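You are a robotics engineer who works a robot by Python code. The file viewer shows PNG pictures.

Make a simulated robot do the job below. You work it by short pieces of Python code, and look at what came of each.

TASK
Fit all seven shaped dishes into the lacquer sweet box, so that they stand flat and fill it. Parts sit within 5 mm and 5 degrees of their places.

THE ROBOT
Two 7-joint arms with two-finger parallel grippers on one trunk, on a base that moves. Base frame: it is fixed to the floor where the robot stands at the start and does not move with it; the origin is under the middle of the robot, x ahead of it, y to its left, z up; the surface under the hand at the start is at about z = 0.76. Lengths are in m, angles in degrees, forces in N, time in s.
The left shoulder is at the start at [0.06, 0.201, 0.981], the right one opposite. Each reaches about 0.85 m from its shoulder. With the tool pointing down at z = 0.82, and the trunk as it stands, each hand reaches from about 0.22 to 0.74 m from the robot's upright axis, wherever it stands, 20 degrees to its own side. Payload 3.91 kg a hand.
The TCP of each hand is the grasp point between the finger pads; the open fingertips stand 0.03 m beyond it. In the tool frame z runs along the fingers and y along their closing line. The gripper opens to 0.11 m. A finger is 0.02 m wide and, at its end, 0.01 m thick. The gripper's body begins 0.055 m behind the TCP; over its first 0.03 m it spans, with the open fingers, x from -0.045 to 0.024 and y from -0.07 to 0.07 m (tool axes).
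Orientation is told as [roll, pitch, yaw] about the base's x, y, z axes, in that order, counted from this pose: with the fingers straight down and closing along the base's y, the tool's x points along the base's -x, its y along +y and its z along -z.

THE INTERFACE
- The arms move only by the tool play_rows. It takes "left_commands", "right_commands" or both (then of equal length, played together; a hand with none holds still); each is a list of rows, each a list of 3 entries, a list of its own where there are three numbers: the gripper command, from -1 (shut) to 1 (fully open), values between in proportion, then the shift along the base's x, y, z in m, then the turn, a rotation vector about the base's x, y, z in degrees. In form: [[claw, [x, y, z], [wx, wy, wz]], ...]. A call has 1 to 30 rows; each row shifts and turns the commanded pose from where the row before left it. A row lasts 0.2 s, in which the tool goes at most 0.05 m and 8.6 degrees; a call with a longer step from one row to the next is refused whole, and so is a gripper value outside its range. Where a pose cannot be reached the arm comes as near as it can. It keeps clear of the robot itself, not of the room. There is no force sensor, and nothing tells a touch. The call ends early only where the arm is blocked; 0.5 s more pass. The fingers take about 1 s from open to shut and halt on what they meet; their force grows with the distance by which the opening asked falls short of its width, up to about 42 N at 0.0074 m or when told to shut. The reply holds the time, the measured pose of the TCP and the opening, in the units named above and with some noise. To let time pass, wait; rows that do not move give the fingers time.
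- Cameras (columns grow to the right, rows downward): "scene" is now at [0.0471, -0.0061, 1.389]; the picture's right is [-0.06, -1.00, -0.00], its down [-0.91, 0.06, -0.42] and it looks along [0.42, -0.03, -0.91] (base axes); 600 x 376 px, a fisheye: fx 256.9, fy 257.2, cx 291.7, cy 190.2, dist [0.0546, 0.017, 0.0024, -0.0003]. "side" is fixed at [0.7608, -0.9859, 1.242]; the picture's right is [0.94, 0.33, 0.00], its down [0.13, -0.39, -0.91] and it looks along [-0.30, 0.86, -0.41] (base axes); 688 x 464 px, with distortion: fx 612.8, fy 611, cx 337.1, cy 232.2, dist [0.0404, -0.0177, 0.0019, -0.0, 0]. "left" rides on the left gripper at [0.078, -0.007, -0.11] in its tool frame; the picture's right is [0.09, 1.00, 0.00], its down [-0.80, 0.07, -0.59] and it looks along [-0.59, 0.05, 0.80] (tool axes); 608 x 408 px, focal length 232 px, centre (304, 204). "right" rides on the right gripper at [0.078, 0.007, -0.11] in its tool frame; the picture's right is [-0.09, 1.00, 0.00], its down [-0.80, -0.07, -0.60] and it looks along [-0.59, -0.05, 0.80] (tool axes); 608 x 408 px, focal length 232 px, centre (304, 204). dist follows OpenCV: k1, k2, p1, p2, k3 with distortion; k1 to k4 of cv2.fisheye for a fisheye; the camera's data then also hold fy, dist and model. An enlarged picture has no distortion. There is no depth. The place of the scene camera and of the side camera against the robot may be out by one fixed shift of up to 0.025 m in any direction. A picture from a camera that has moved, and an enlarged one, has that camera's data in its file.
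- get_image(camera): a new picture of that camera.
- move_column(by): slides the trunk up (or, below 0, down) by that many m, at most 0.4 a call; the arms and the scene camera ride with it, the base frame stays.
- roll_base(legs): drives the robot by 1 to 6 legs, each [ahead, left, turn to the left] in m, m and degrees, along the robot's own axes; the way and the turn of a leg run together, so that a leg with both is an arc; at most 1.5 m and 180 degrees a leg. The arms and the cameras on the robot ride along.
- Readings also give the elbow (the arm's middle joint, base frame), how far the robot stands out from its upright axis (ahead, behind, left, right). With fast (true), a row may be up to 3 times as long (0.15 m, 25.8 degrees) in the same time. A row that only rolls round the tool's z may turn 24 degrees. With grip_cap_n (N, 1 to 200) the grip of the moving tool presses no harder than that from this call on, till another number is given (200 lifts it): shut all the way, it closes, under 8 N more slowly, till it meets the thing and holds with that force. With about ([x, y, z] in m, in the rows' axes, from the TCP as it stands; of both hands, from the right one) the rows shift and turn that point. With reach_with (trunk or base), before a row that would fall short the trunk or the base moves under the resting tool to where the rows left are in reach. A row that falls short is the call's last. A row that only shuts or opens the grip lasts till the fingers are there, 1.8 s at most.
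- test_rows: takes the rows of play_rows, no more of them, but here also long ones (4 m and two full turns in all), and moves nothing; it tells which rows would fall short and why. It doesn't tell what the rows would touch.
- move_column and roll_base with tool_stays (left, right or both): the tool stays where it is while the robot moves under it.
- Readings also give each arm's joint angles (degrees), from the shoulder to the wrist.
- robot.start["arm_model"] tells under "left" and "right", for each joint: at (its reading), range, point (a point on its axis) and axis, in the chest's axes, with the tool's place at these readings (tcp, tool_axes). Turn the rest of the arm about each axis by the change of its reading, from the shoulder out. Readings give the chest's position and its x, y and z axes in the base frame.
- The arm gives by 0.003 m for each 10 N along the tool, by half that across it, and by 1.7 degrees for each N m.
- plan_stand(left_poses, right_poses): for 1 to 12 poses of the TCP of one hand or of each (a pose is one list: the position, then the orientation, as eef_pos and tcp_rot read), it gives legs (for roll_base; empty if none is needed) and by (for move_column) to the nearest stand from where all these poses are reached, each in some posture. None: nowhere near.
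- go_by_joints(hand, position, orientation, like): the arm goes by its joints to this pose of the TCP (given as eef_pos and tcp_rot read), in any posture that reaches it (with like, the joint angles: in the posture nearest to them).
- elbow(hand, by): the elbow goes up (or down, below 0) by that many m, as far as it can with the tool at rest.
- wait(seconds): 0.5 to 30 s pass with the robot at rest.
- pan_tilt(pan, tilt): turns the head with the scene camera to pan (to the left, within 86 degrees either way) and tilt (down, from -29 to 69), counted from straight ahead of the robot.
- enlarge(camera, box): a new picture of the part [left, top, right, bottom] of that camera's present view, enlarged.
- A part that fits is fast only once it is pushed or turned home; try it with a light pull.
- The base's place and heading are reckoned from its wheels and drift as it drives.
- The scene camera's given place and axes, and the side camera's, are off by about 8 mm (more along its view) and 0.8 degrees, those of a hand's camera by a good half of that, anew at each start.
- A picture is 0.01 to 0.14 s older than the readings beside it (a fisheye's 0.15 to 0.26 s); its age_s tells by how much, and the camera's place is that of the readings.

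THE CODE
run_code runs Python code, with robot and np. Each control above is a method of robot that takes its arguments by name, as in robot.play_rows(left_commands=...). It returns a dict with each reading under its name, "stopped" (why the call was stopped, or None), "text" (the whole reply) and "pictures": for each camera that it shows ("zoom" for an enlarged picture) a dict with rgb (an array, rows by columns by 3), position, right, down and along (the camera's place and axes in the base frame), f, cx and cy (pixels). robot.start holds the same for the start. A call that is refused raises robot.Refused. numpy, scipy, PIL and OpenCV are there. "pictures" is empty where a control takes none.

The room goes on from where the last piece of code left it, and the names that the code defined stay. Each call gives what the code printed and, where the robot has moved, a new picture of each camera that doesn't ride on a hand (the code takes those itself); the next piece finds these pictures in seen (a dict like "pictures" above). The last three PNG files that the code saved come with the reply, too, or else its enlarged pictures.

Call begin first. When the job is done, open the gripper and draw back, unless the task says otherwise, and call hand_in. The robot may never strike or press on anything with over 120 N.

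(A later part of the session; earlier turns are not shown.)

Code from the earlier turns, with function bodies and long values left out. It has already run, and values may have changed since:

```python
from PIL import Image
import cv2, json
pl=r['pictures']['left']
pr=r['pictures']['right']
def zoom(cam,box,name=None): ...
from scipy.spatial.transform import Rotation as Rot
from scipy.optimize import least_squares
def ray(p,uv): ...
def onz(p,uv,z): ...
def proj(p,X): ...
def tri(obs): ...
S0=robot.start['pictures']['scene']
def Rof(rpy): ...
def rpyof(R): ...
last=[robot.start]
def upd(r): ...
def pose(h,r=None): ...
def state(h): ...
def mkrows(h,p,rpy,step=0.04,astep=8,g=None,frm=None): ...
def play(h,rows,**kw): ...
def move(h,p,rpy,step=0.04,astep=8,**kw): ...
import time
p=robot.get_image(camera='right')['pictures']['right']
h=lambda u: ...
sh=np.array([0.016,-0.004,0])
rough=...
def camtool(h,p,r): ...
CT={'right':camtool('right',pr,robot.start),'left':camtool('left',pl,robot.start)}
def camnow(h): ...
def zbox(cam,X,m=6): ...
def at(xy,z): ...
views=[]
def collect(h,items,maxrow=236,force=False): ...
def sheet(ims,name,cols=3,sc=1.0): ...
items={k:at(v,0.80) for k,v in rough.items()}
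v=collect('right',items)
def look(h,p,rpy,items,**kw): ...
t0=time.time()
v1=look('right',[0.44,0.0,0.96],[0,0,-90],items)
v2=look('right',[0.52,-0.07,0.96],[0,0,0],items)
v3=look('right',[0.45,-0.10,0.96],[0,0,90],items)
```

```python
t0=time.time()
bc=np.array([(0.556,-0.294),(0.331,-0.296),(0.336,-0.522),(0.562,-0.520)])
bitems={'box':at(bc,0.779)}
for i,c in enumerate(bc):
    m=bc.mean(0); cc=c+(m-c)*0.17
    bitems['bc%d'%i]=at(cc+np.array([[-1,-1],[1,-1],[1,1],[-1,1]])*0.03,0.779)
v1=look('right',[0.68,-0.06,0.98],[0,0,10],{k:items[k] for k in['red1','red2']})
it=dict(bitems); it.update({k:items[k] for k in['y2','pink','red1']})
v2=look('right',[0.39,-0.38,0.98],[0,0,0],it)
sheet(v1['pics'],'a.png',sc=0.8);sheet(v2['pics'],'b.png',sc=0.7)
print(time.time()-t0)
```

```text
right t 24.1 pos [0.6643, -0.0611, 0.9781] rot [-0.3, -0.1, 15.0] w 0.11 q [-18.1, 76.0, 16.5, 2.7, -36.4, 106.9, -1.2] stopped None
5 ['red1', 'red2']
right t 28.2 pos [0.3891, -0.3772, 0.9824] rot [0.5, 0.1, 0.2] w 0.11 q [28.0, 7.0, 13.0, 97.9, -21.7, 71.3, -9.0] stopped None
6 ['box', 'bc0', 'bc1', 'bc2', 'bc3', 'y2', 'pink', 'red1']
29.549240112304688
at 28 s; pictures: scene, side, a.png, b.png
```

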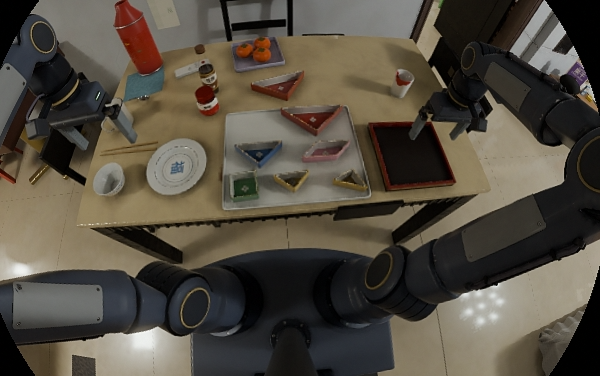

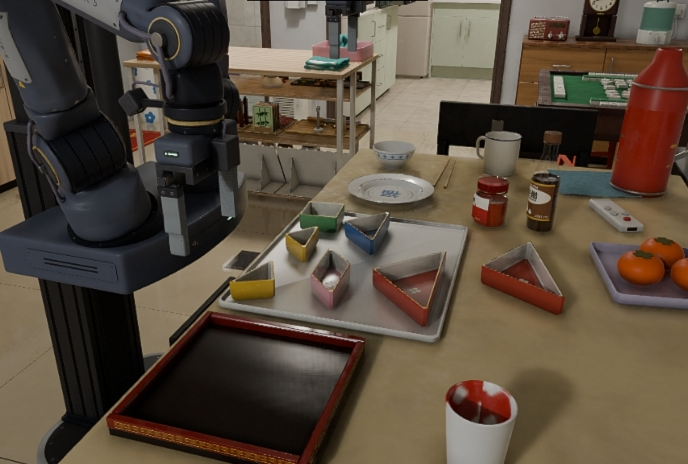

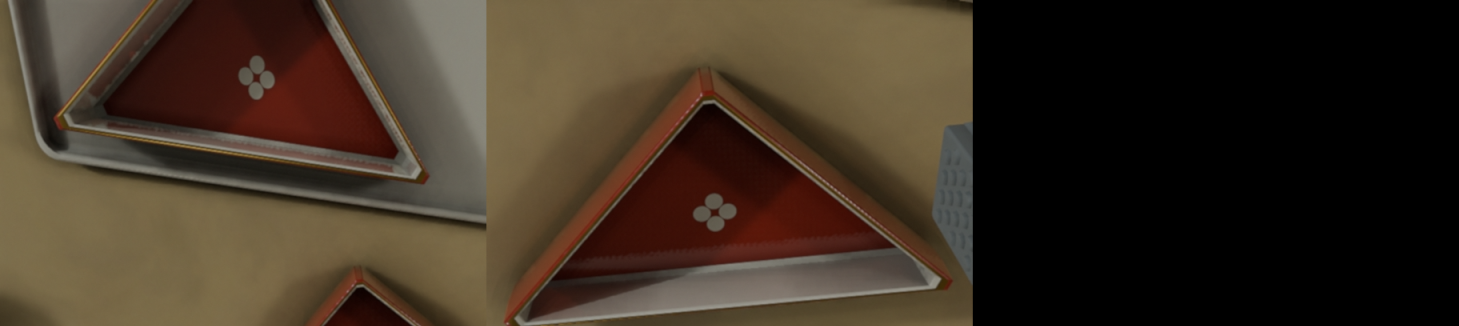

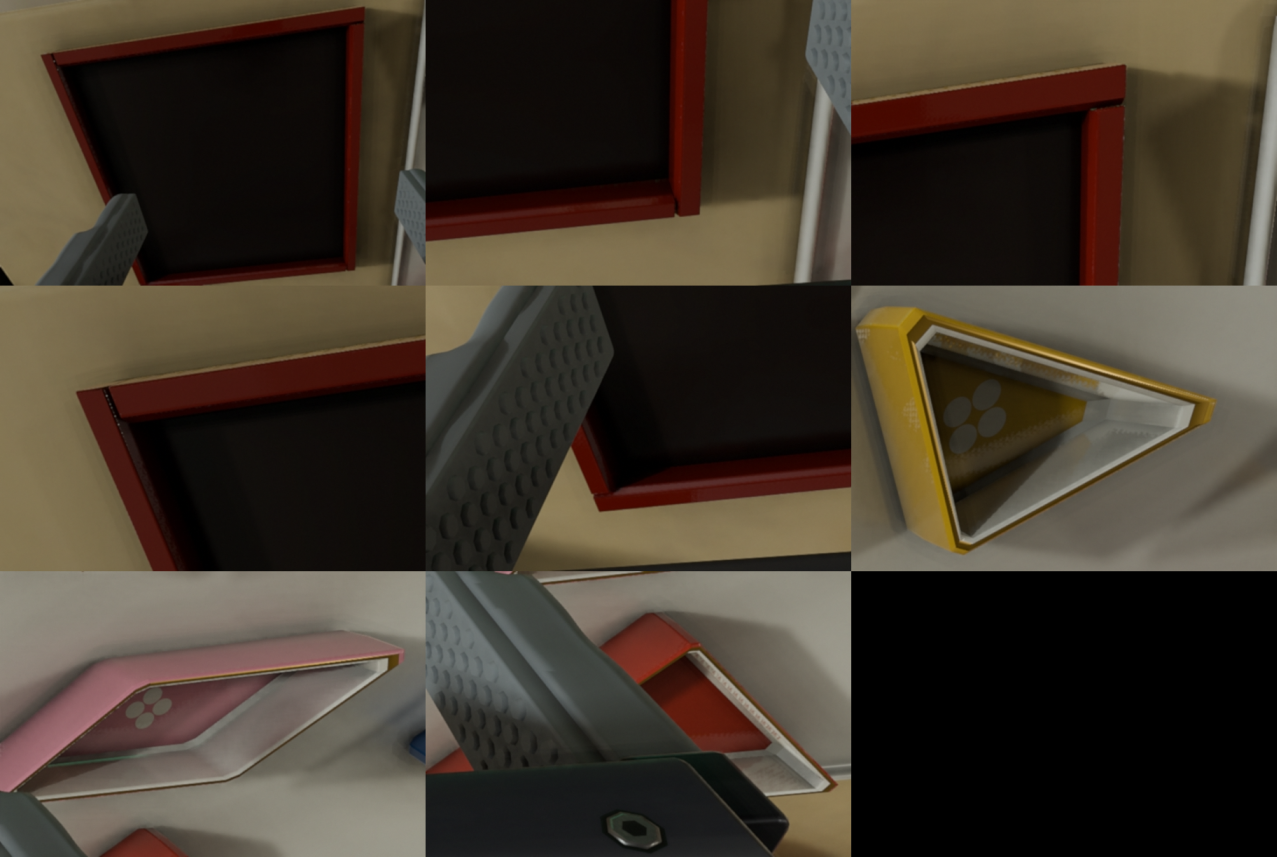

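```python
v1=look('right',[0.44,-0.43,0.98],[0,0,90],it)
v2=look('right',[0.44,-0.38,0.98],[0,0,0],{})
v2=look('right',[0.44,-0.33,0.98],[0,0,-90],it)
sheet(v1['pics'],'a.png',sc=0.7);sheet(v2['pics'],'b.png',sc=0.7)
```

```text
right t 31.7 pos [0.4391, -0.4328, 0.9782] rot [0.0, -0.1, 89.6] w 0.11 q [38.1, 17.9, 22.3, 82.7, -26.6, 75.9, -101.2] stopped None
7 ['box', 'bc0', 'bc1', 'bc2', 'bc3']
right t 35.2 pos [0.4397, -0.379, 0.9809] rot [-0.4, -0.1, 0.0] w 0.11 q [22.7, 15.2, 10.9, 88.5, -23.9, 73.4, -6.0] stopped None
8 []
right t 38.5 pos [0.4403, -0.3307, 0.9798] rot [-0.2, 0.1, -90.0] w 0.11 q [10.9, 14.6, 3.9, 92.3, -21.9, 71.8, 89.6] stopped None
9 ['box', 'bc0', 'bc1', 'bc2', 'bc3']
at 38 s; pictures: scene, side, a.png, b.png
```

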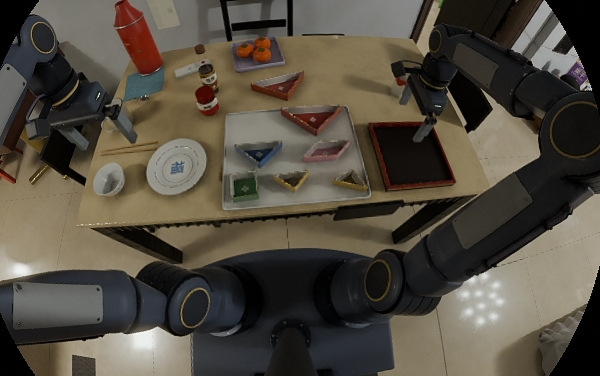

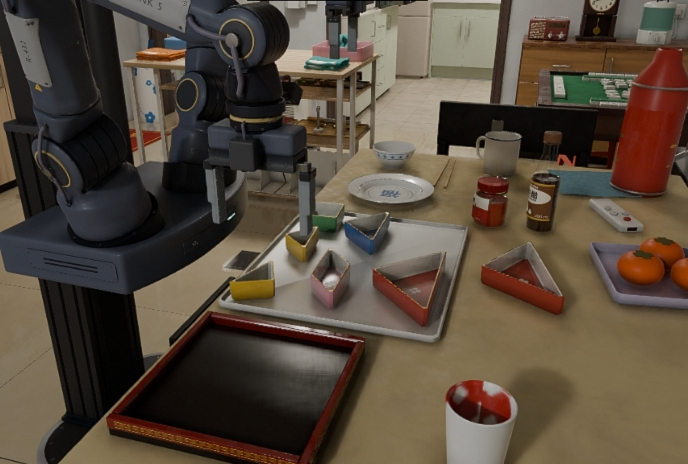

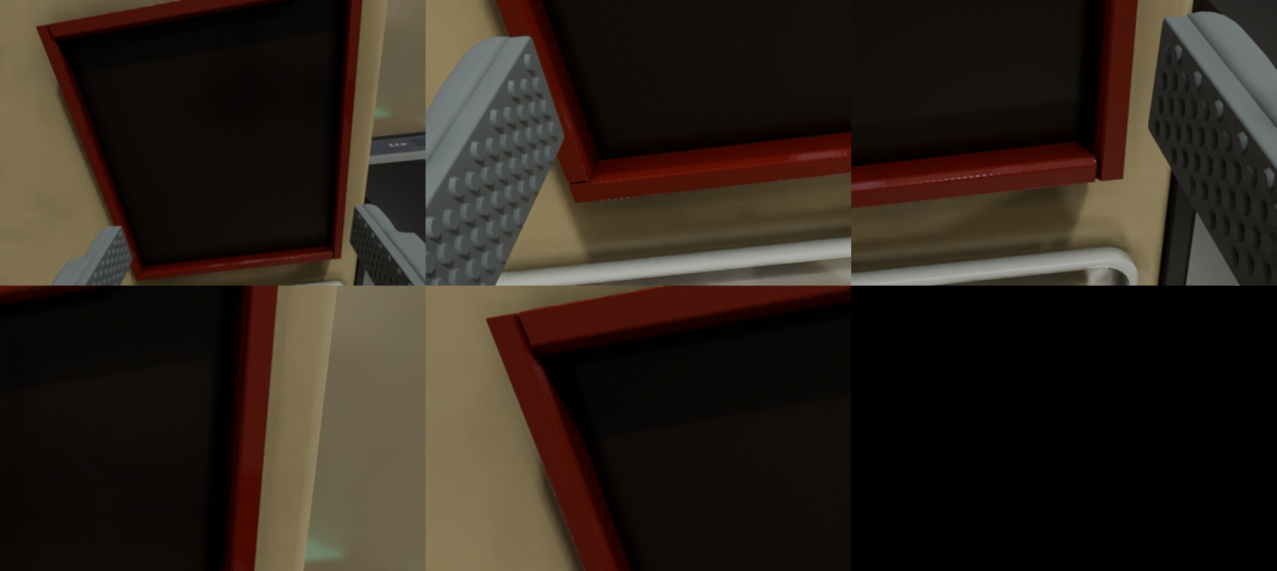

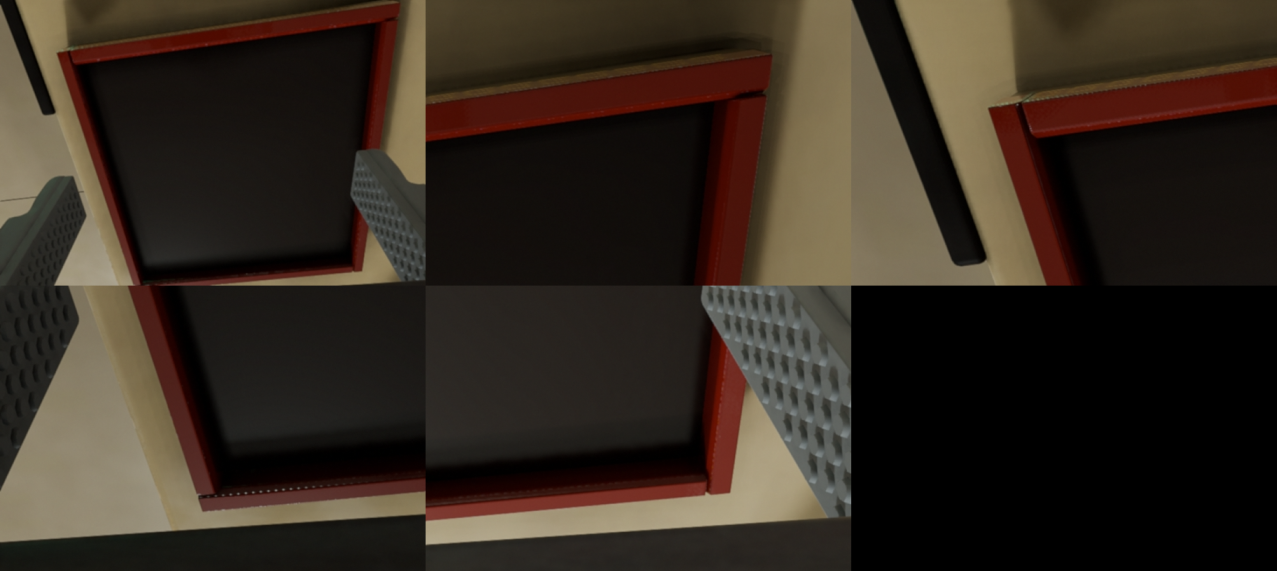

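```python
from scipy import ndimage as ndi
def rectify(p,c,z,half,res,ang=0.,fill=0):
    n=int(round(2*half/res)); g=(np.arange(n)-(n-1)/2)*res
    ca,sa=np.cos(np.radians(ang)),np.sin(np.radians(ang))
    a,b=np.meshgrid(-g,-g,indexing='ij')   # rows: -x, cols: -y
    X=np.stack([c[0]+ca*a-sa*b,c[1]+sa*a+ca*b,np.full_like(a,z)],-1).reshape(-1,3)
    uv=proj(p,X).reshape(n,n,2).astype(np.float32)-PO
    return cv2.remap(p['rgb'],uv[...,0],uv[...,1],cv2.INTER_CUBIC,borderValue=(fill,)*3)
PO=np.float32(0.5)
def rect2w(ij,c,half,res,ang=0.):
    n=int(round(2*half/res)); ij=np.atleast_2d(ij); a=-(ij[:,0]-(n-1)/2)*res; b=-(ij[:,1]-(n-1)/2)*res
    ca,sa=np.cos(np.radians(ang)),np.sin(np.radians(ang))
    return np.stack([c[0]+ca*a-sa*b,c[1]+sa*a+ca*b],1)
ims=[]
for vi,v in enumerate(views):
    for q in v['pics']:
        if q['name'] in rough:
            im=rectify(q,rough[q['name']].mean(0),0.768,0.03,0.00025); cv2.putText(im,'%d %s'%(vi,q['name']),(3,15),0,0.5,(255,255,0)); ims.append(im)
sheet(ims,'a.png',cols=6)
```

```text
at 38 s; pictures: a.png
```

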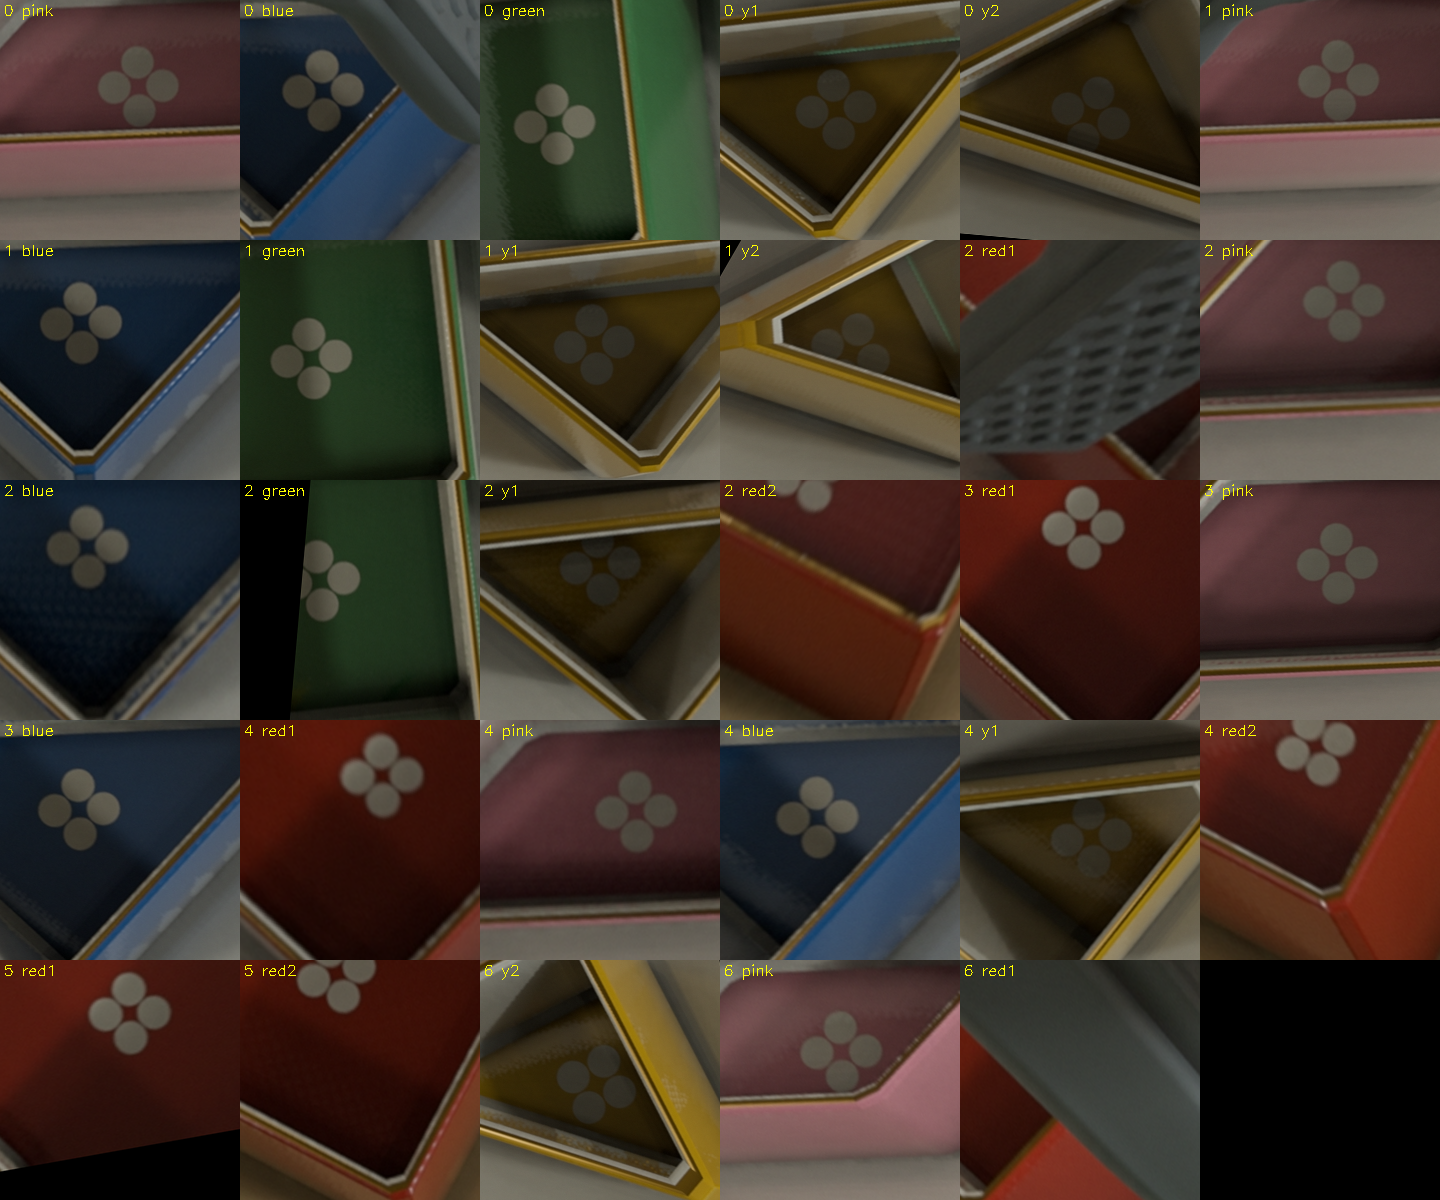

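```python
fc={'pink':(0.468,-0.135),'blue':(0.468,0.066),'green':(0.360,0.107),'y1':(0.374,-0.029),'y2':(0.359,-0.191),'red1':(0.602,-0.111),'red2':(0.764,-0.012)}
fang={'pink':2,'blue':2,'green':6,'y1':6,'y2':-18,'red1':2,'red2':-17}
chan={'pink':1,'blue':0,'green':0,'y1':2,'y2':2,'red1':1,'red2':1}
def ftempl(ang,res):
    n=int(0.0125/res)*2+1; g=(np.arange(n)-(n-1)/2)*res; a,b=np.meshgrid(-g,-g,indexing='ij'); T=np.zeros((n,n))
    for k in range(4):
        t=np.radians(ang+90*k); d=np.hypot(a-0.0061*np.cos(t),b-0.0061*np.sin(t)); T=np.maximum(T,np.clip((0.0041-d)/0.0005+0.5,0,1))
    return T.astype(np.float32)
def findflower(q,name,c,z,angs,half=0.024,res=0.0002):
    im=rectify(q,c,z,half,res)[...,chan[name]].astype(np.float32); best=None
    for a in angs:
        T=ftempl(a,res); S=cv2.matchTemplate(im,T,cv2.TM_CCOEFF_NORMED); i,j=np.unravel_index(S.argmax(),S.shape)
        if best is None or S[i,j]>best[0]:
            di=dj=0
            if 0<i<S.shape[0]-1 and 0<j<S.shape[1]-1:
                di=0.5*(S[i-1,j]-S[i+1,j])/(S[i-1,j]-2*S[i,j]+S[i+1,j]); dj=0.5*(S[i,j-1]-S[i,j+1])/(S[i,j-1]-2*S[i,j]+S[i,j+1])
            o=(T.shape[0]-1)/2; best=(S[i,j],a,rect2w([i+di+o,j+dj+o],c,half,res)[0])
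    return best
fobs=[]
for vi,v in enumerate(views):
    for q in v['pics']:
        for name in fc:
            X=np.r_[fc[name],0.768]; uv=proj(q,X)[0]
            if not(20<uv[0]<588 and 20<uv[1]<388) : continue
            s,a,xy=findflower(q,name,fc[name],0.768,np.arange(-6,7,2)+fang[name])
            if s>0.75:
                fobs.append((vi,q,name,proj(q,np.r_[xy,0.768])[0],s)); print(vi,q['name'],name,round(float(s),2),a,xy)
```

```text
0 blue blue 0.86 2 [0.4716 0.0662]
0 green green 0.92 6 [0.3593 0.107 ]
0 y1 y1 0.88 6 [ 0.3717 -0.0283]
1 blue blue 0.92 2 [0.4734 0.0667]
1 green green 0.95 6 [0.3607 0.1078]
2 red1 pink 0.93 2 [ 0.4706 -0.1364]
2 pink pink 0.95 2 [ 0.4705 -0.1365]
2 blue blue 0.94 2 [0.4775 0.0651]
3 red1 red1 0.98 2 [ 0.6019 -0.1091]
3 pink pink 0.96 2 [ 0.4649 -0.1348]
3 blue blue 0.93 2 [0.4718 0.0672]
4 red1 pink 0.94 2 [ 0.463  -0.1395]
4 red1 red1 0.95 2 [ 0.5999 -0.1138]
4 pink pink 0.95 2 [ 0.4629 -0.1395]
4 blue blue 0.86 2 [0.4699 0.0626]
5 red1 red1 0.97 2 [ 0.6005 -0.1107]
at 38 s; pictures: none, as the robot has not moved
```

```python
def findflower(q,name,c,z,angs,half=0.022,res=0.0002):
    im=rectify(q,c,z,half,res).astype(np.float32); f=(im[...,chan[name]]+2)/(im.max(-1)+2); f=np.clip(f,0,0.8); best=None
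    for a in angs:
        T=ftempl(a,res); M=(ndi.distance_transform_edt(T<0.5)*res<0.0012).astype(np.float32)
        S=np.nan_to_num(cv2.matchTemplate(f,T,cv2.TM_CCOEFF_NORMED,mask=M),nan=0,posinf=0,neginf=0); S[np.abs(S)>1]=0; i,j=np.unravel_index(S.argmax(),S.shape)
        if best is None or S[i,j]>best[0]:
            di=dj=0
            if 0<i<S.shape[0]-1 and 0<j<S.shape[1]-1:
                di=0.5*(S[i-1,j]-S[i+1,j])/(S[i-1,j]-2*S[i,j]+S[i+1,j]); dj=0.5*(S[i,j-1]-S[i,j+1])/(S[i,j-1]-2*S[i,j]+S[i,j+1])
            o=(T.shape[0]-1)/2; best=(S[i,j],a,rect2w([i+di+o,j+dj+o],c,half,res)[0])
    return best
fobs=[]
for vi,v in enumerate(views):
    for q in v['pics']:
        name=q['name']
        if name not in fc: continue
        s,a,xy=findflower(q,name,fc[name],0.768,np.arange(-4,5,2)+fang[name])
        print(vi,name,round(float(s),2),a,xy)
        if s>0.7: fobs.append((vi,q,name,proj(q,np.r_[xy,0.768])[0],s))
def corr(q,e):
    M=np.stack([q['right'],q['down'],q['along']],1); U,_,Vt=np.linalg.svd(M); M=U@Vt
    o=dict(q); o['position']=q['position']+M@e[:3]; M=M@Rot.from_rotvec(e[3:6]).as_matrix(); o['right'],o['down'],o['along']=M.T; return o
names=list(fc)
def resf(x,pv=None):
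    he=x[:6]; F=x[6:6+21].reshape(7,3); out=[]
    for vi,q,name,uv,s in fobs:
        c=corr(q,he+(x[27+6*vi:33+6*vi] if pv else 0)); X=F[names.index(name)]
        out+=list((proj(c,X)[0]-uv)/q['f']*((X-c['position'])@c['along'])/0.0001)
    out+=list(he[:3]/0.005)+list(he[3:]/0.01)
    zs=np.array([F[i,2] for i in range(6)]); out+=list((zs-zs.mean())/0.0001)
    if pv: out+=list((x[27:].reshape(-1,6)/pv).ravel())
    return np.array(out)
x0=np.r_[np.zeros(6),np.array([list(fc[n])+[0.768] for n in names]).ravel()]
s=least_squares(resf,x0,x_scale=0.001); print(s.x[:3],np.degrees(s.x[3:6])); print(s.x[6:].reshape(7,3))
for o,rr in zip(fobs,s.fun[:2*len(fobs)].reshape(-1,2)): print(o[0],o[2],(rr*0.1).round(2))
```

```text
0 pink 0.92 2 [ 0.4642 -0.1351]
0 blue 0.79 2 [0.4715 0.0662]
0 green 0.76 6 [0.3592 0.107 ]
0 y1 0.98 6 [ 0.3717 -0.0283]
0 y2 0.91 -18 [ 0.36   -0.1914]
1 pink 0.91 2 [ 0.4656 -0.1352]
1 blue 0.8 2 [0.4733 0.0668]
1 green 0.79 6 [0.3607 0.108 ]
1 y1 0.99 6 [ 0.3728 -0.0279]
1 y2 0.61 -18 [ 0.3609 -0.1913]
2 red1 0.29 -2 [ 0.6029 -0.1021]
2 pink 0.87 2 [ 0.4704 -0.1365]
2 blue 0.69 4 [0.4773 0.0651]
2 green 0.66 6 [0.3651 0.1056]
2 y1 0.89 6 [ 0.3776 -0.0294]
2 red2 0.29 -13 [ 0.7665 -0.0093]
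3 red1 0.88 2 [ 0.6019 -0.1091]
3 pink 0.94 2 [ 0.4648 -0.1349]
3 blue 0.78 2 [0.4717 0.0672]
4 red1 0.82 2 [ 0.5998 -0.1139]
4 pink 0.91 2 [ 0.4629 -0.1395]
4 blue 0.62 2 [0.4697 0.0625]
4 y1 0.86 6 [ 0.3696 -0.0321]
4 red2 0.3 -13 [ 0.76   -0.0157]
5 red1 0.87 2 [ 0.6004 -0.1108]
5 red2 0.29 -13 [ 0.7615 -0.0107]
6 y2 0.98 -18 [ 0.3579 -0.1878]
6 pink 0.86 2 [ 0.4629 -0.1308]
6 red1 0.0 -2 [ 0.6115 -0.1015]
[-0.0016  0.0226 -0.0274] [-0.1077 -0.3971  0.2292]
[[ 0.4659 -0.1378  0.8054]
 [ 0.4747  0.0627  0.8048]
 [ 0.3631  0.1039  0.8046]
 [ 0.3742 -0.0309  0.805 ]
 [ 0.3612 -0.1932  0.8055]
 [ 0.603  -0.113   0.805 ]
 [ 7.2683 -3.5538 16.0391]]
0 pink [0.91 0.38]
0 blue [1.04 0.44]
0 green [0.96 0.23]
0 y1 [ 0.91 -0.06]
0 y2 [ 0.48 -0.24]
1 pink [ 0.32 -0.02]
1 blue [-0.32 -0.22]
1 green [-0.96  0.06]
1 y1 [-0.31 -0.01]
2 pink [-0.    0.14]
2 y1 [0.04 0.22]
3 red1 [-0.05 -0.23]
3 pink [-0.47 -0.71]
3 blue [-0.72 -0.1 ]
4 red1 [-0.14  0.28]
4 pink [0.08 0.17]
4 y1 [-0.23 -0.45]
5 red1 [-0.2   0.02]
6 y2 [-0.48 -0.02]
6 pink [-0.84  0.13]
at 38 s; pictures: none, as the robot has not moved
```

```python
for k in rough:
    d=np.array(fc[k])-rough[k].mean(0); rough[k]=rough[k]+d
items={k:at(v.mean(0)+(v-v.mean(0))*1.1,0.80) for k,v in rough.items()}
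move('right',[0.44,-0.2,0.98],[0,0,0])
v1=look('right',[0.50,-0.05,0.97],[0,-0,0],{})
v1=look('right',[0.42,-0.05,0.97],[0,25,0],items)
v2=look('right',[0.42,0.02,0.95],[25,0,0],items)
sheet(v1['pics'],'a.png',sc=0.6);sheet(v2['pics'],'b.png',sc=0.6)
```

```text
right t 43.8 pos [0.498, -0.0522, 0.9693] rot [-0.1, -0.1, -0.4] w 0.11 q [-11.7, 38.4, 21.7, 79.6, -31.6, 77.1, 41.4] stopped None
10 []
right t 45.6 pos [0.421, -0.0496, 0.9723] rot [0.3, 25.1, 0.2] w 0.11 q [-9.0, 41.7, 25.0, 78.5, -18.0, 95.3, 40.9] stopped None
11 ['pink', 'blue', 'green', 'y1', 'y2']
right t 47.4 pos [0.4219, 0.0217, 0.9502] rot [25.0, 0.1, -0.1] w 0.11 q [-3.6, 31.6, 30.7, 100.9, -14.7, 49.5, 39.4] stopped None
12 ['pink', 'blue', 'green', 'y1']
at 47 s; pictures: scene, side, a.png, b.png
```

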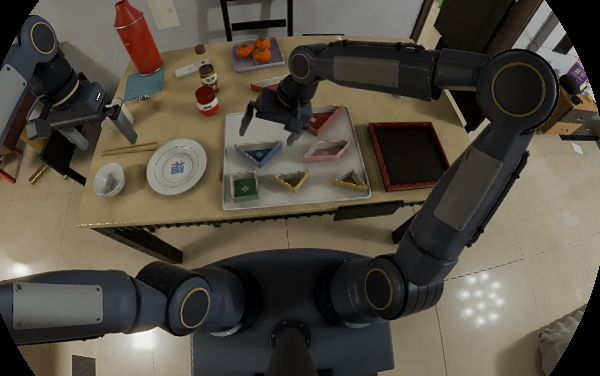

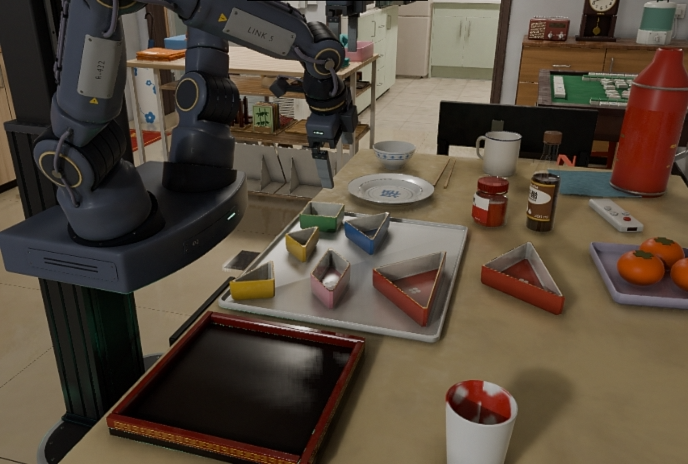

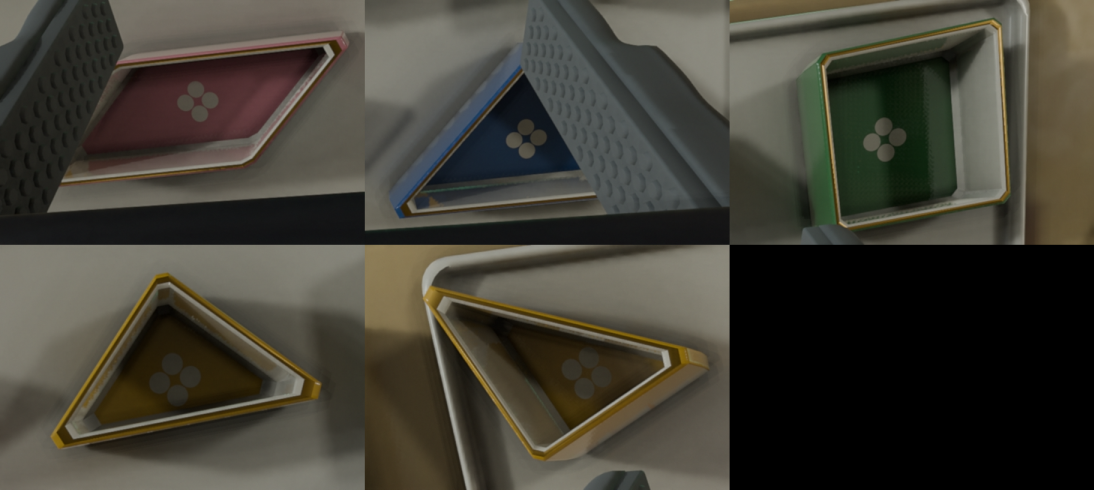

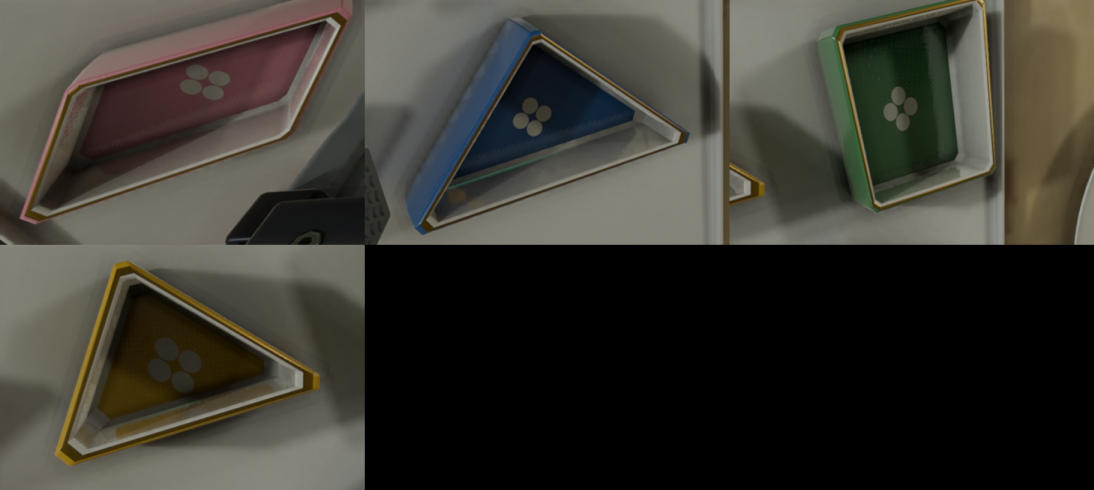

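```python
move('right',[0.42,-0.15,0.98],[0,0,0])
def findflower(q,name,c,z,angs,half=0.022,res=0.0002):
    im=rectify(q,c,z,half,res).astype(np.float32); best=None
    f=im[...,chan[name]] if name in('blue','green','red1','red2') else np.clip((im[...,chan[name]]+2)/(im.max(-1)+2),0,0.8)
    f=np.ascontiguousarray(f)
    for a in angs:
        T=ftempl(a,res); M=(ndi.distance_transform_edt(T<0.5)*res<0.0012).astype(np.float32)
        S=np.nan_to_num(cv2.matchTemplate(f,T,cv2.TM_CCOEFF_NORMED,mask=M),nan=0,posinf=0,neginf=0); S[np.abs(S)>1]=0; i,j=np.unravel_index(S.argmax(),S.shape)
        if best is None or S[i,j]>best[0]:
            di=dj=0
            if 0<i<S.shape[0]-1 and 0<j<S.shape[1]-1:
                di=0.5*(S[i-1,j]-S[i+1,j])/(S[i-1,j]-2*S[i,j]+S[i+1,j]); dj=0.5*(S[i,j-1]-S[i,j+1])/(S[i,j-1]-2*S[i,j]+S[i,j+1])
            o=(T.shape[0]-1)/2; best=(S[i,j],a,rect2w([i+di+o,j+dj+o],c,half,res)[0])
    return best
fang['red2']=17
fobs=[]
for vi,v in enumerate(views):
    for q in v['pics']:
        name=q['name']
        if name not in fc: continue
        s,a,xy=findflower(q,name,fc[name],0.768,np.arange(-4,5,2)+fang[name])
        if s>0.8: fobs.append((vi,q,name,proj(q,np.r_[xy,0.768])[0],s))
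        else: print('rej',vi,name,s)
pv=np.array([0.0006]*3+[np.radians(0.06)]*3)
x0=np.r_[np.zeros(6),np.array([list(fc[n])+[0.768] for n in names]).ravel(),np.zeros(6*len(views))]
s=least_squares(lambda x:resf(x,list(pv)),x0,x_scale=0.001); print(s.x[:3],np.degrees(s.x[3:6])); print(s.x[6:27].reshape(7,3))
print((s.fun[:2*len(fobs)]*0.1).std()); print(s.x[27:].reshape(-1,6)*np.r_[[1000]*3,[57.3]*3])
C=np.linalg.inv(s.jac.T@s.jac); print(np.sqrt(np.diag(C))[:9]*1000)
```

```text
rej 1 y2 0.60595626
rej 2 red1 0.21624726
rej 2 green 0.5532851
rej 6 red1 0.26388747
[-0.0016  0.0018  0.0014] [-0.0056 -0.4528  0.2733]
[[ 0.4658 -0.1378  0.7694]
 [ 0.4746  0.0629  0.7694]
 [ 0.363   0.1045  0.7694]
 [ 0.3742 -0.0304  0.7694]
 [ 0.3612 -0.1931  0.7694]
 [ 0.6024 -0.1134  0.7694]
 [ 0.7665 -0.014   0.7645]]
0.023413028913046464
[[ 0.9416  0.4166 -0.8366 -0.0148  0.0504  0.0377]
 [ 0.0229 -0.1612  0.5872  0.0122  0.0597 -0.0535]
 [ 0.0106  0.1002 -0.258   0.0011  0.0106  0.029 ]
 [-0.16   -0.3382  0.0747  0.01   -0.0361  0.0275]
 [-0.0578 -0.2241  0.5929  0.0066  0.0162  0.0353]
 [-0.2136 -0.1578 -0.5189  0.012  -0.0209  0.0116]
 [-0.4025 -0.0753  0.2531  0.0062 -0.048   0.0023]
 [ 0.     -0.     -0.     -0.      0.     -0.    ]
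 [ 0.      0.      0.     -0.      0.     -0.    ]
 [ 0.      0.      0.      0.      0.     -0.    ]
 [ 0.     -0.      0.      0.     -0.     -0.    ]
 [-0.8023  0.4995  0.453  -0.0252 -0.0346 -0.0889]
 [ 0.6384 -0.0336 -0.3278 -0.0082 -0.0024  0.002 ]]
[0.3845 0.7989 0.9641 1.0137 1.0069 1.2384 0.3788 0.3825 1.2972]
at 49 s; pictures: scene, side
```

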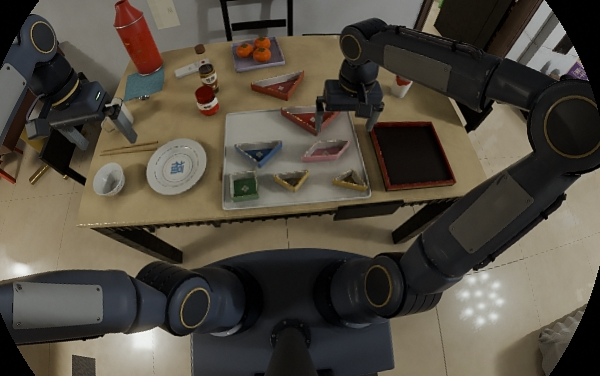

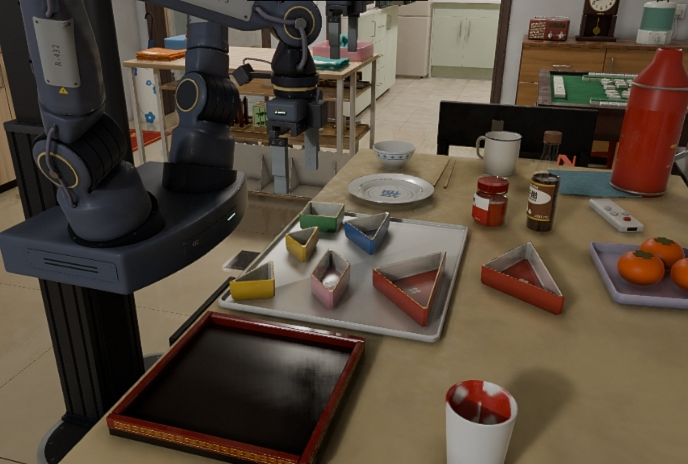

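```python
HE={'right':s.x[:6].copy()}; PV=s.x[27:].reshape(-1,6).copy(); FL={n:s.x[6:27].reshape(7,3)[i].copy() for i,n in enumerate(names)}
def cq(vi,q): return corr(q,HE['right']+PV[vi])
def gain(im,t=200): 
    return np.clip(im.astype(float)*t/np.percentile(im.max(-1),99.5),0,255).astype(np.uint8)
ims=[]
for vi,v in enumerate(views):
    for q in v['pics']:
        if q['name']=='y1':
            im=gain(rectify(cq(vi,q),FL['y1'][:2],0.801,0.058,0.00025),240); cv2.putText(im,'%d %s'%(vi,q['name']),(3,15),0,0.5,(255,255,0)); ims.append(im)
sheet(ims,'a.png',cols=3)
Image.fromarray(np.mean(ims,0).astype(np.uint8)).resize((928,928),Image.BICUBIC).save('b.png')
```

```text
at 49 s; pictures: a.png, b.png
```

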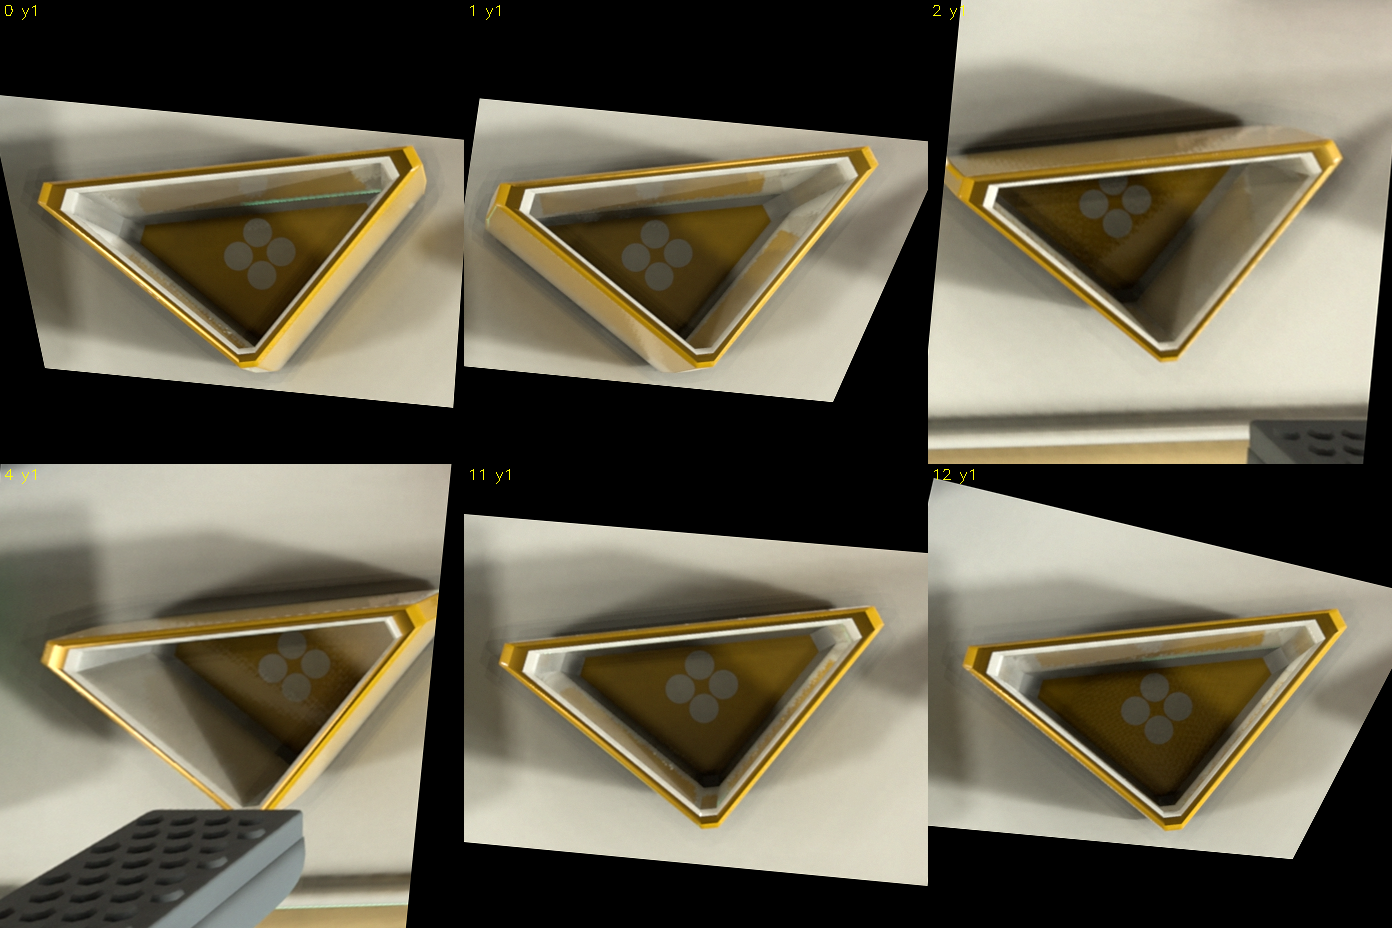

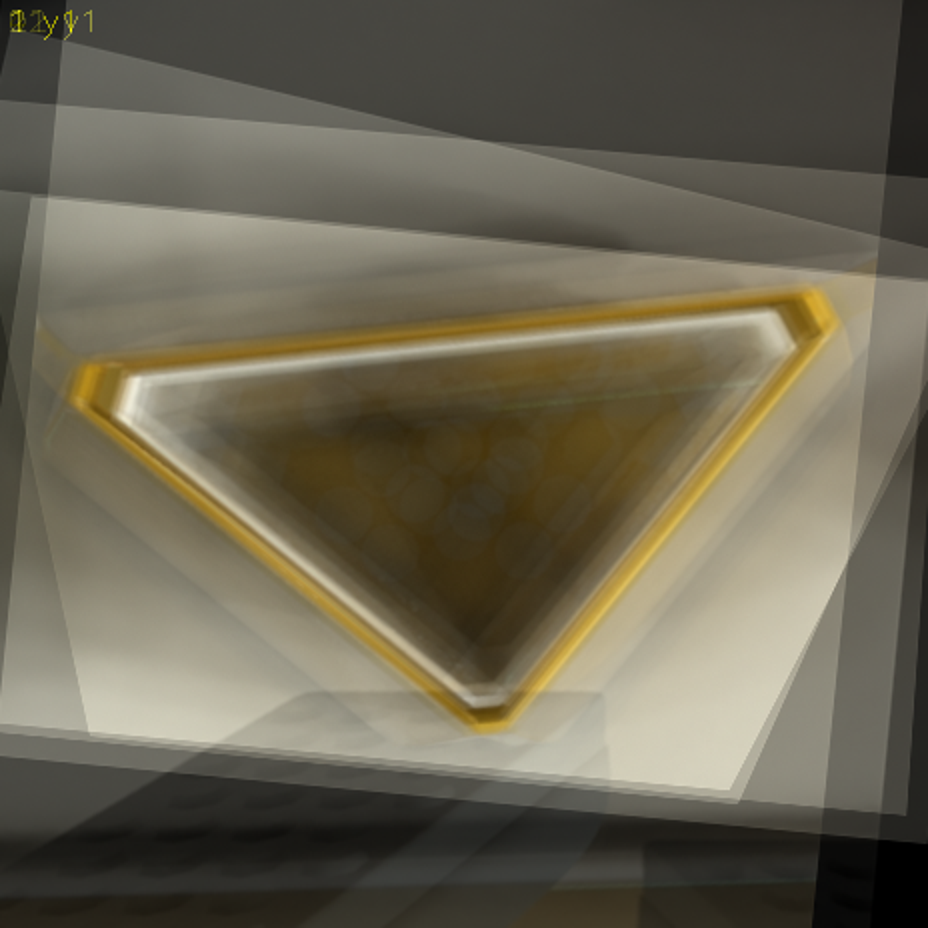

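```python
S=0.21
def tri_(H): return np.array([(H/6,H/2),(-H/3,0),(H/6,-H/2)])
def shapes(S):
    a=S/np.sqrt(8)/2
    return {'red1':tri_(S),'red2':tri_(S),'blue':tri_(S/np.sqrt(2)),'y1':tri_(S/2),'y2':tri_(S/2),'green':np.array([(a,a),(-a,a),(-a,-a),(a,-a)]),
    'pink':np.array([(1,1),(-1,3),(-1,-1),(1,-3)])*S/8}
NOM=shapes(S)
def R2(a): a=np.radians(a); return np.array([[np.cos(a),-np.sin(a)],[np.sin(a),np.cos(a)]])
DP={n:np.r_[FL[n][:2],a] for n,a in dict(red1=2,red2=17,blue=2,y1=6,y2=162,green=6,pink=2).items()}
def place(V,ps): return V@R2(ps[2]).T+ps[:2]
def edges(V):
    o=[]
    for i in range(len(V)):
        a,b=V[i],V[(i+1)%len(V)]; L=np.linalg.norm(b-a); t=(b-a)/L; o.append((a,t,np.array([t[1],-t[0]]),L))
    return o
def sample(q,X):
    sh=X.shape[:-1]; uv=(proj(q,X.reshape(-1,3))-0.5).reshape(-1,sh[-1],2).astype(np.float32)
    im=cv2.remap(q['rgb'].astype(np.float32),uv[...,0],uv[...,1],cv2.INTER_LINEAR,borderValue=(np.nan,)*3)
    return im.reshape(*sh,3)
def strip(q,e,z,s,d):
    a,t,n,L=e; P=a+s[:,None,None]*t+d[None,:,None]*n
    return sample(q,np.concatenate([P,np.full(P.shape[:2]+(1,),z)],-1))
import matplotlib
print(matplotlib.__version__)
```

```text
Traceback (most recent call last):
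  File "code18", line 24, in <module>
    import matplotlib
ModuleNotFoundError: No module named 'matplotlib'
at 49 s; pictures: none, as the robot has not moved
```

```python
def profsheet(names_,zt,fn):
    cols=[]; d=np.arange(-0.007,0.003,0.00005)
    for name in names_:
        for ei,e in enumerate(edges(place(NOM[name],DP[name]))):
            rows=[]
            for vi,v in enumerate(views):
                for q in v['pics']:
                    if q['name']!=name: continue
                    c=cq(vi,q); st=strip(c,e,zt,np.linspace(0.2,0.8,50)*e[3],d)
                    st=np.nan_to_num(st); st=np.clip(st*1.6,0,255).astype(np.uint8).copy()
                    mid=np.r_[e[0]+e[1]*e[3]/2,zt]; w=c['position']-mid; tilt=np.degrees(np.arctan2(w[:2]@e[2],w[2]))
                    for k in range(0,200,20): st[:5,k]=(255,0,0) if k!=140 else (0,255,0)
                    cv2.putText(st,'%s e%d v%d %d'%(name,ei,vi,tilt),(0,45),0,0.35,(0,255,255)); rows.append(st); rows.append(np.zeros((2,200,3),np.uint8))
            cols.append(np.concatenate([np.concatenate(rows,0),np.zeros((52*len(rows)//2,4,3),np.uint8)],1))
    sheet(cols,fn,cols=7)
profsheet(['y1','green','blue','pink'],0.8015,'a.png')
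```

```text
at 49 s; pictures: a.png
```

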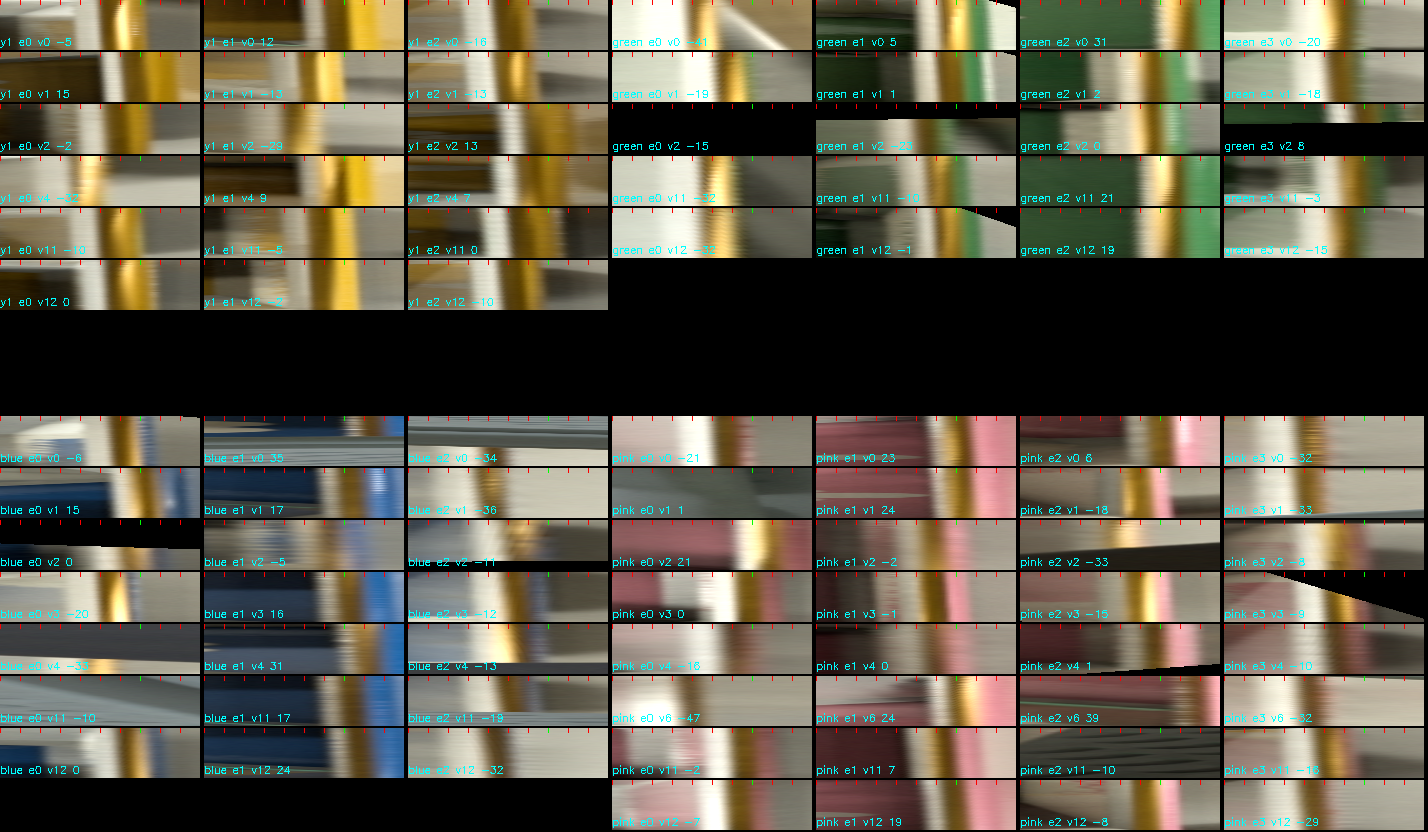

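```python
def gw_points(c,V,zt,w=0.0012,seg=0.008,off=None,margin=0.009,thr=6):
    # V: polygon of the gold/white line (world xy). returns list of (edge, uv, strength)
    out=[]; d=np.arange(-w-0.001,w+0.001,0.00005)
    for ei,e in enumerate(edges(V)):
        n=max(2,int((e[3]-2*margin)/seg)); bs=np.linspace(margin,e[3]-margin,n+1)
        for k in range(n):
            ss=np.linspace(bs[k],bs[k+1],16); st=strip(c,e,zt,ss,d)
            if np.isnan(st).any(): continue
            pr_=st.mean(0); f=pr_[:,2]-0.6*pr_[:,0]
            g=-ndi.gaussian_filter1d(f,4,order=1)*20
            m=np.abs(d)<=w; i=np.argmax(np.where(m,g,-1e9))
            if not(m[i-1] and m[i+1]) or g[i]<thr: continue
            inn=pr_[max(i-10,0)]; out_=pr_[min(i+10,len(d)-1)]
            if inn[2]/(inn[0]+1)<0.6 or inn[2]/(inn[0]+1)>1.25 or out_[2]/(out_[0]+1)>0.72 or out_[1]/(out_[0]+1)<0.5 or inn[1]/(inn[0]+1)<0.75: continue
            dd=d[i]+0.00005*0.5*(g[i-1]-g[i+1])/(g[i-1]-2*g[i]+g[i+1])
            X=np.r_[e[0]+e[1]*ss.mean()+e[2]*dd,zt]; out.append((ei,proj(c,X)[0],g[i]))
    return out
def offpoly(V,off):
    E=edges(V); off=np.broadcast_to(off,len(V)); o=[]
    for i in range(len(V)):
        n0,n1=E[i-1][2],E[i][2]
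        o.append(np.linalg.solve(np.array([n0,n1]),[n0@V[i]+off[i-1],n1@V[i]+off[i]]))
    return np.array(o)
OFF={n:np.full(len(NOM[n]),-0.0016) for n in NOM}; ZT={n:0.7995 for n in NOM}; ZT['red2']=0.7946
def fitall(w):
    global ZT
    obs=[]
    for vi,v in enumerate(views):
        for q in v['pics']:
            n=q['name']
            if n not in NOM: continue
            c=cq(vi,q); pts=gw_points(c,place(offpoly(NOM[n],OFF[n]),DP[n]),ZT[n],w)
            if pts: obs.append((n,c,np.array([p[0] for p in pts]),np.array([p[1] for p in pts]),vi))
    for n in NOM:
        ob=[o for o in obs if o[0]==n]; k=len(NOM[n])
        def f(x):
            E=edges(place(NOM[n],np.r_[DP[n][:2],x[0]*1000])); r=[]
            for _,c,ei,uv,vi in ob:
                P=onz(c,uv,x[1])[:,:2]; r+=[(P[j]-E[i][0])@E[i][2]-x[2+i] for j,i in enumerate(ei)]
            return np.array(r)/0.0001
        s=least_squares(f,np.r_[DP[n][2]/1000,ZT[n],OFF[n]],loss='soft_l1',x_scale=0.001)
        DP[n][2]=s.x[0]*1000; ZT[n]=s.x[1]; OFF[n]=s.x[2:]
        print(n,len(s.fun),'mad %.3f'%(np.median(np.abs(s.fun))*0.1),'ang %.2f z %.4f'%(DP[n][2],ZT[n]),'off',OFF[n]*1000)
fitall(0.002); print(); fitall(0.0008)
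```

```text
red1 162 mad 0.064 ang 1.84 z 0.7986 off [-0.299  -0.2979 -1.0222]
red2 93 mad 0.032 ang 16.49 z 0.7940 off [-0.2664 -0.2711 -1.1215]
blue 195 mad 0.036 ang 1.79 z 0.7988 off [-1.0572 -1.1511 -1.6238]
y1 126 mad 0.038 ang 5.80 z 0.7988 off [-1.6555 -1.626  -1.96  ]
y2 84 mad 0.063 ang 161.78 z 0.7988 off [-1.6486 -1.6353 -1.9801]
green 104 mad 0.028 ang 5.82 z 0.7989 off [-0.9083 -0.9948 -1.037  -0.9842]
pink 228 mad 0.038 ang 1.78 z 0.7987 off [-0.9649 -1.5657 -1.0368 -1.4823]

red1 181 mad 0.075 ang 1.83 z 0.7985 off [-0.2916 -0.2778 -0.9881]
red2 108 mad 0.034 ang 16.49 z 0.7940 off [-0.267  -0.2746 -1.1072]
blue 195 mad 0.036 ang 1.79 z 0.7988 off [-1.0575 -1.1517 -1.6242]
y1 126 mad 0.037 ang 5.80 z 0.7988 off [-1.6554 -1.6248 -1.9599]
y2 84 mad 0.063 ang 161.79 z 0.7988 off [-1.6489 -1.6356 -1.9795]
green 106 mad 0.028 ang 5.82 z 0.7989 off [-0.9096 -0.9938 -1.0372 -0.9835]
pink 228 mad 0.038 ang 1.78 z 0.7987 off [-0.9671 -1.5645 -1.0379 -1.4826]
at 49 s; pictures: none, as the robot has not moved
```

```python
S=0.2211; NOM=shapes(S); GW=-0.0029
ims=[]
for vi in(6,7,9):
    q=[q for q in views[vi]['pics'] if q['name']=='box'][0]
    im=np.clip(rectify(cq(vi,q),[0.447,-0.410],0.780,0.14,0.0004).astype(float)**0.6*12,0,255).astype(np.uint8); ims.append(im)
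ims.append(np.mean(ims,0).astype(np.uint8))
sheet(ims,'a.png',cols=2)
```

```text
at 49 s; pictures: a.png
```

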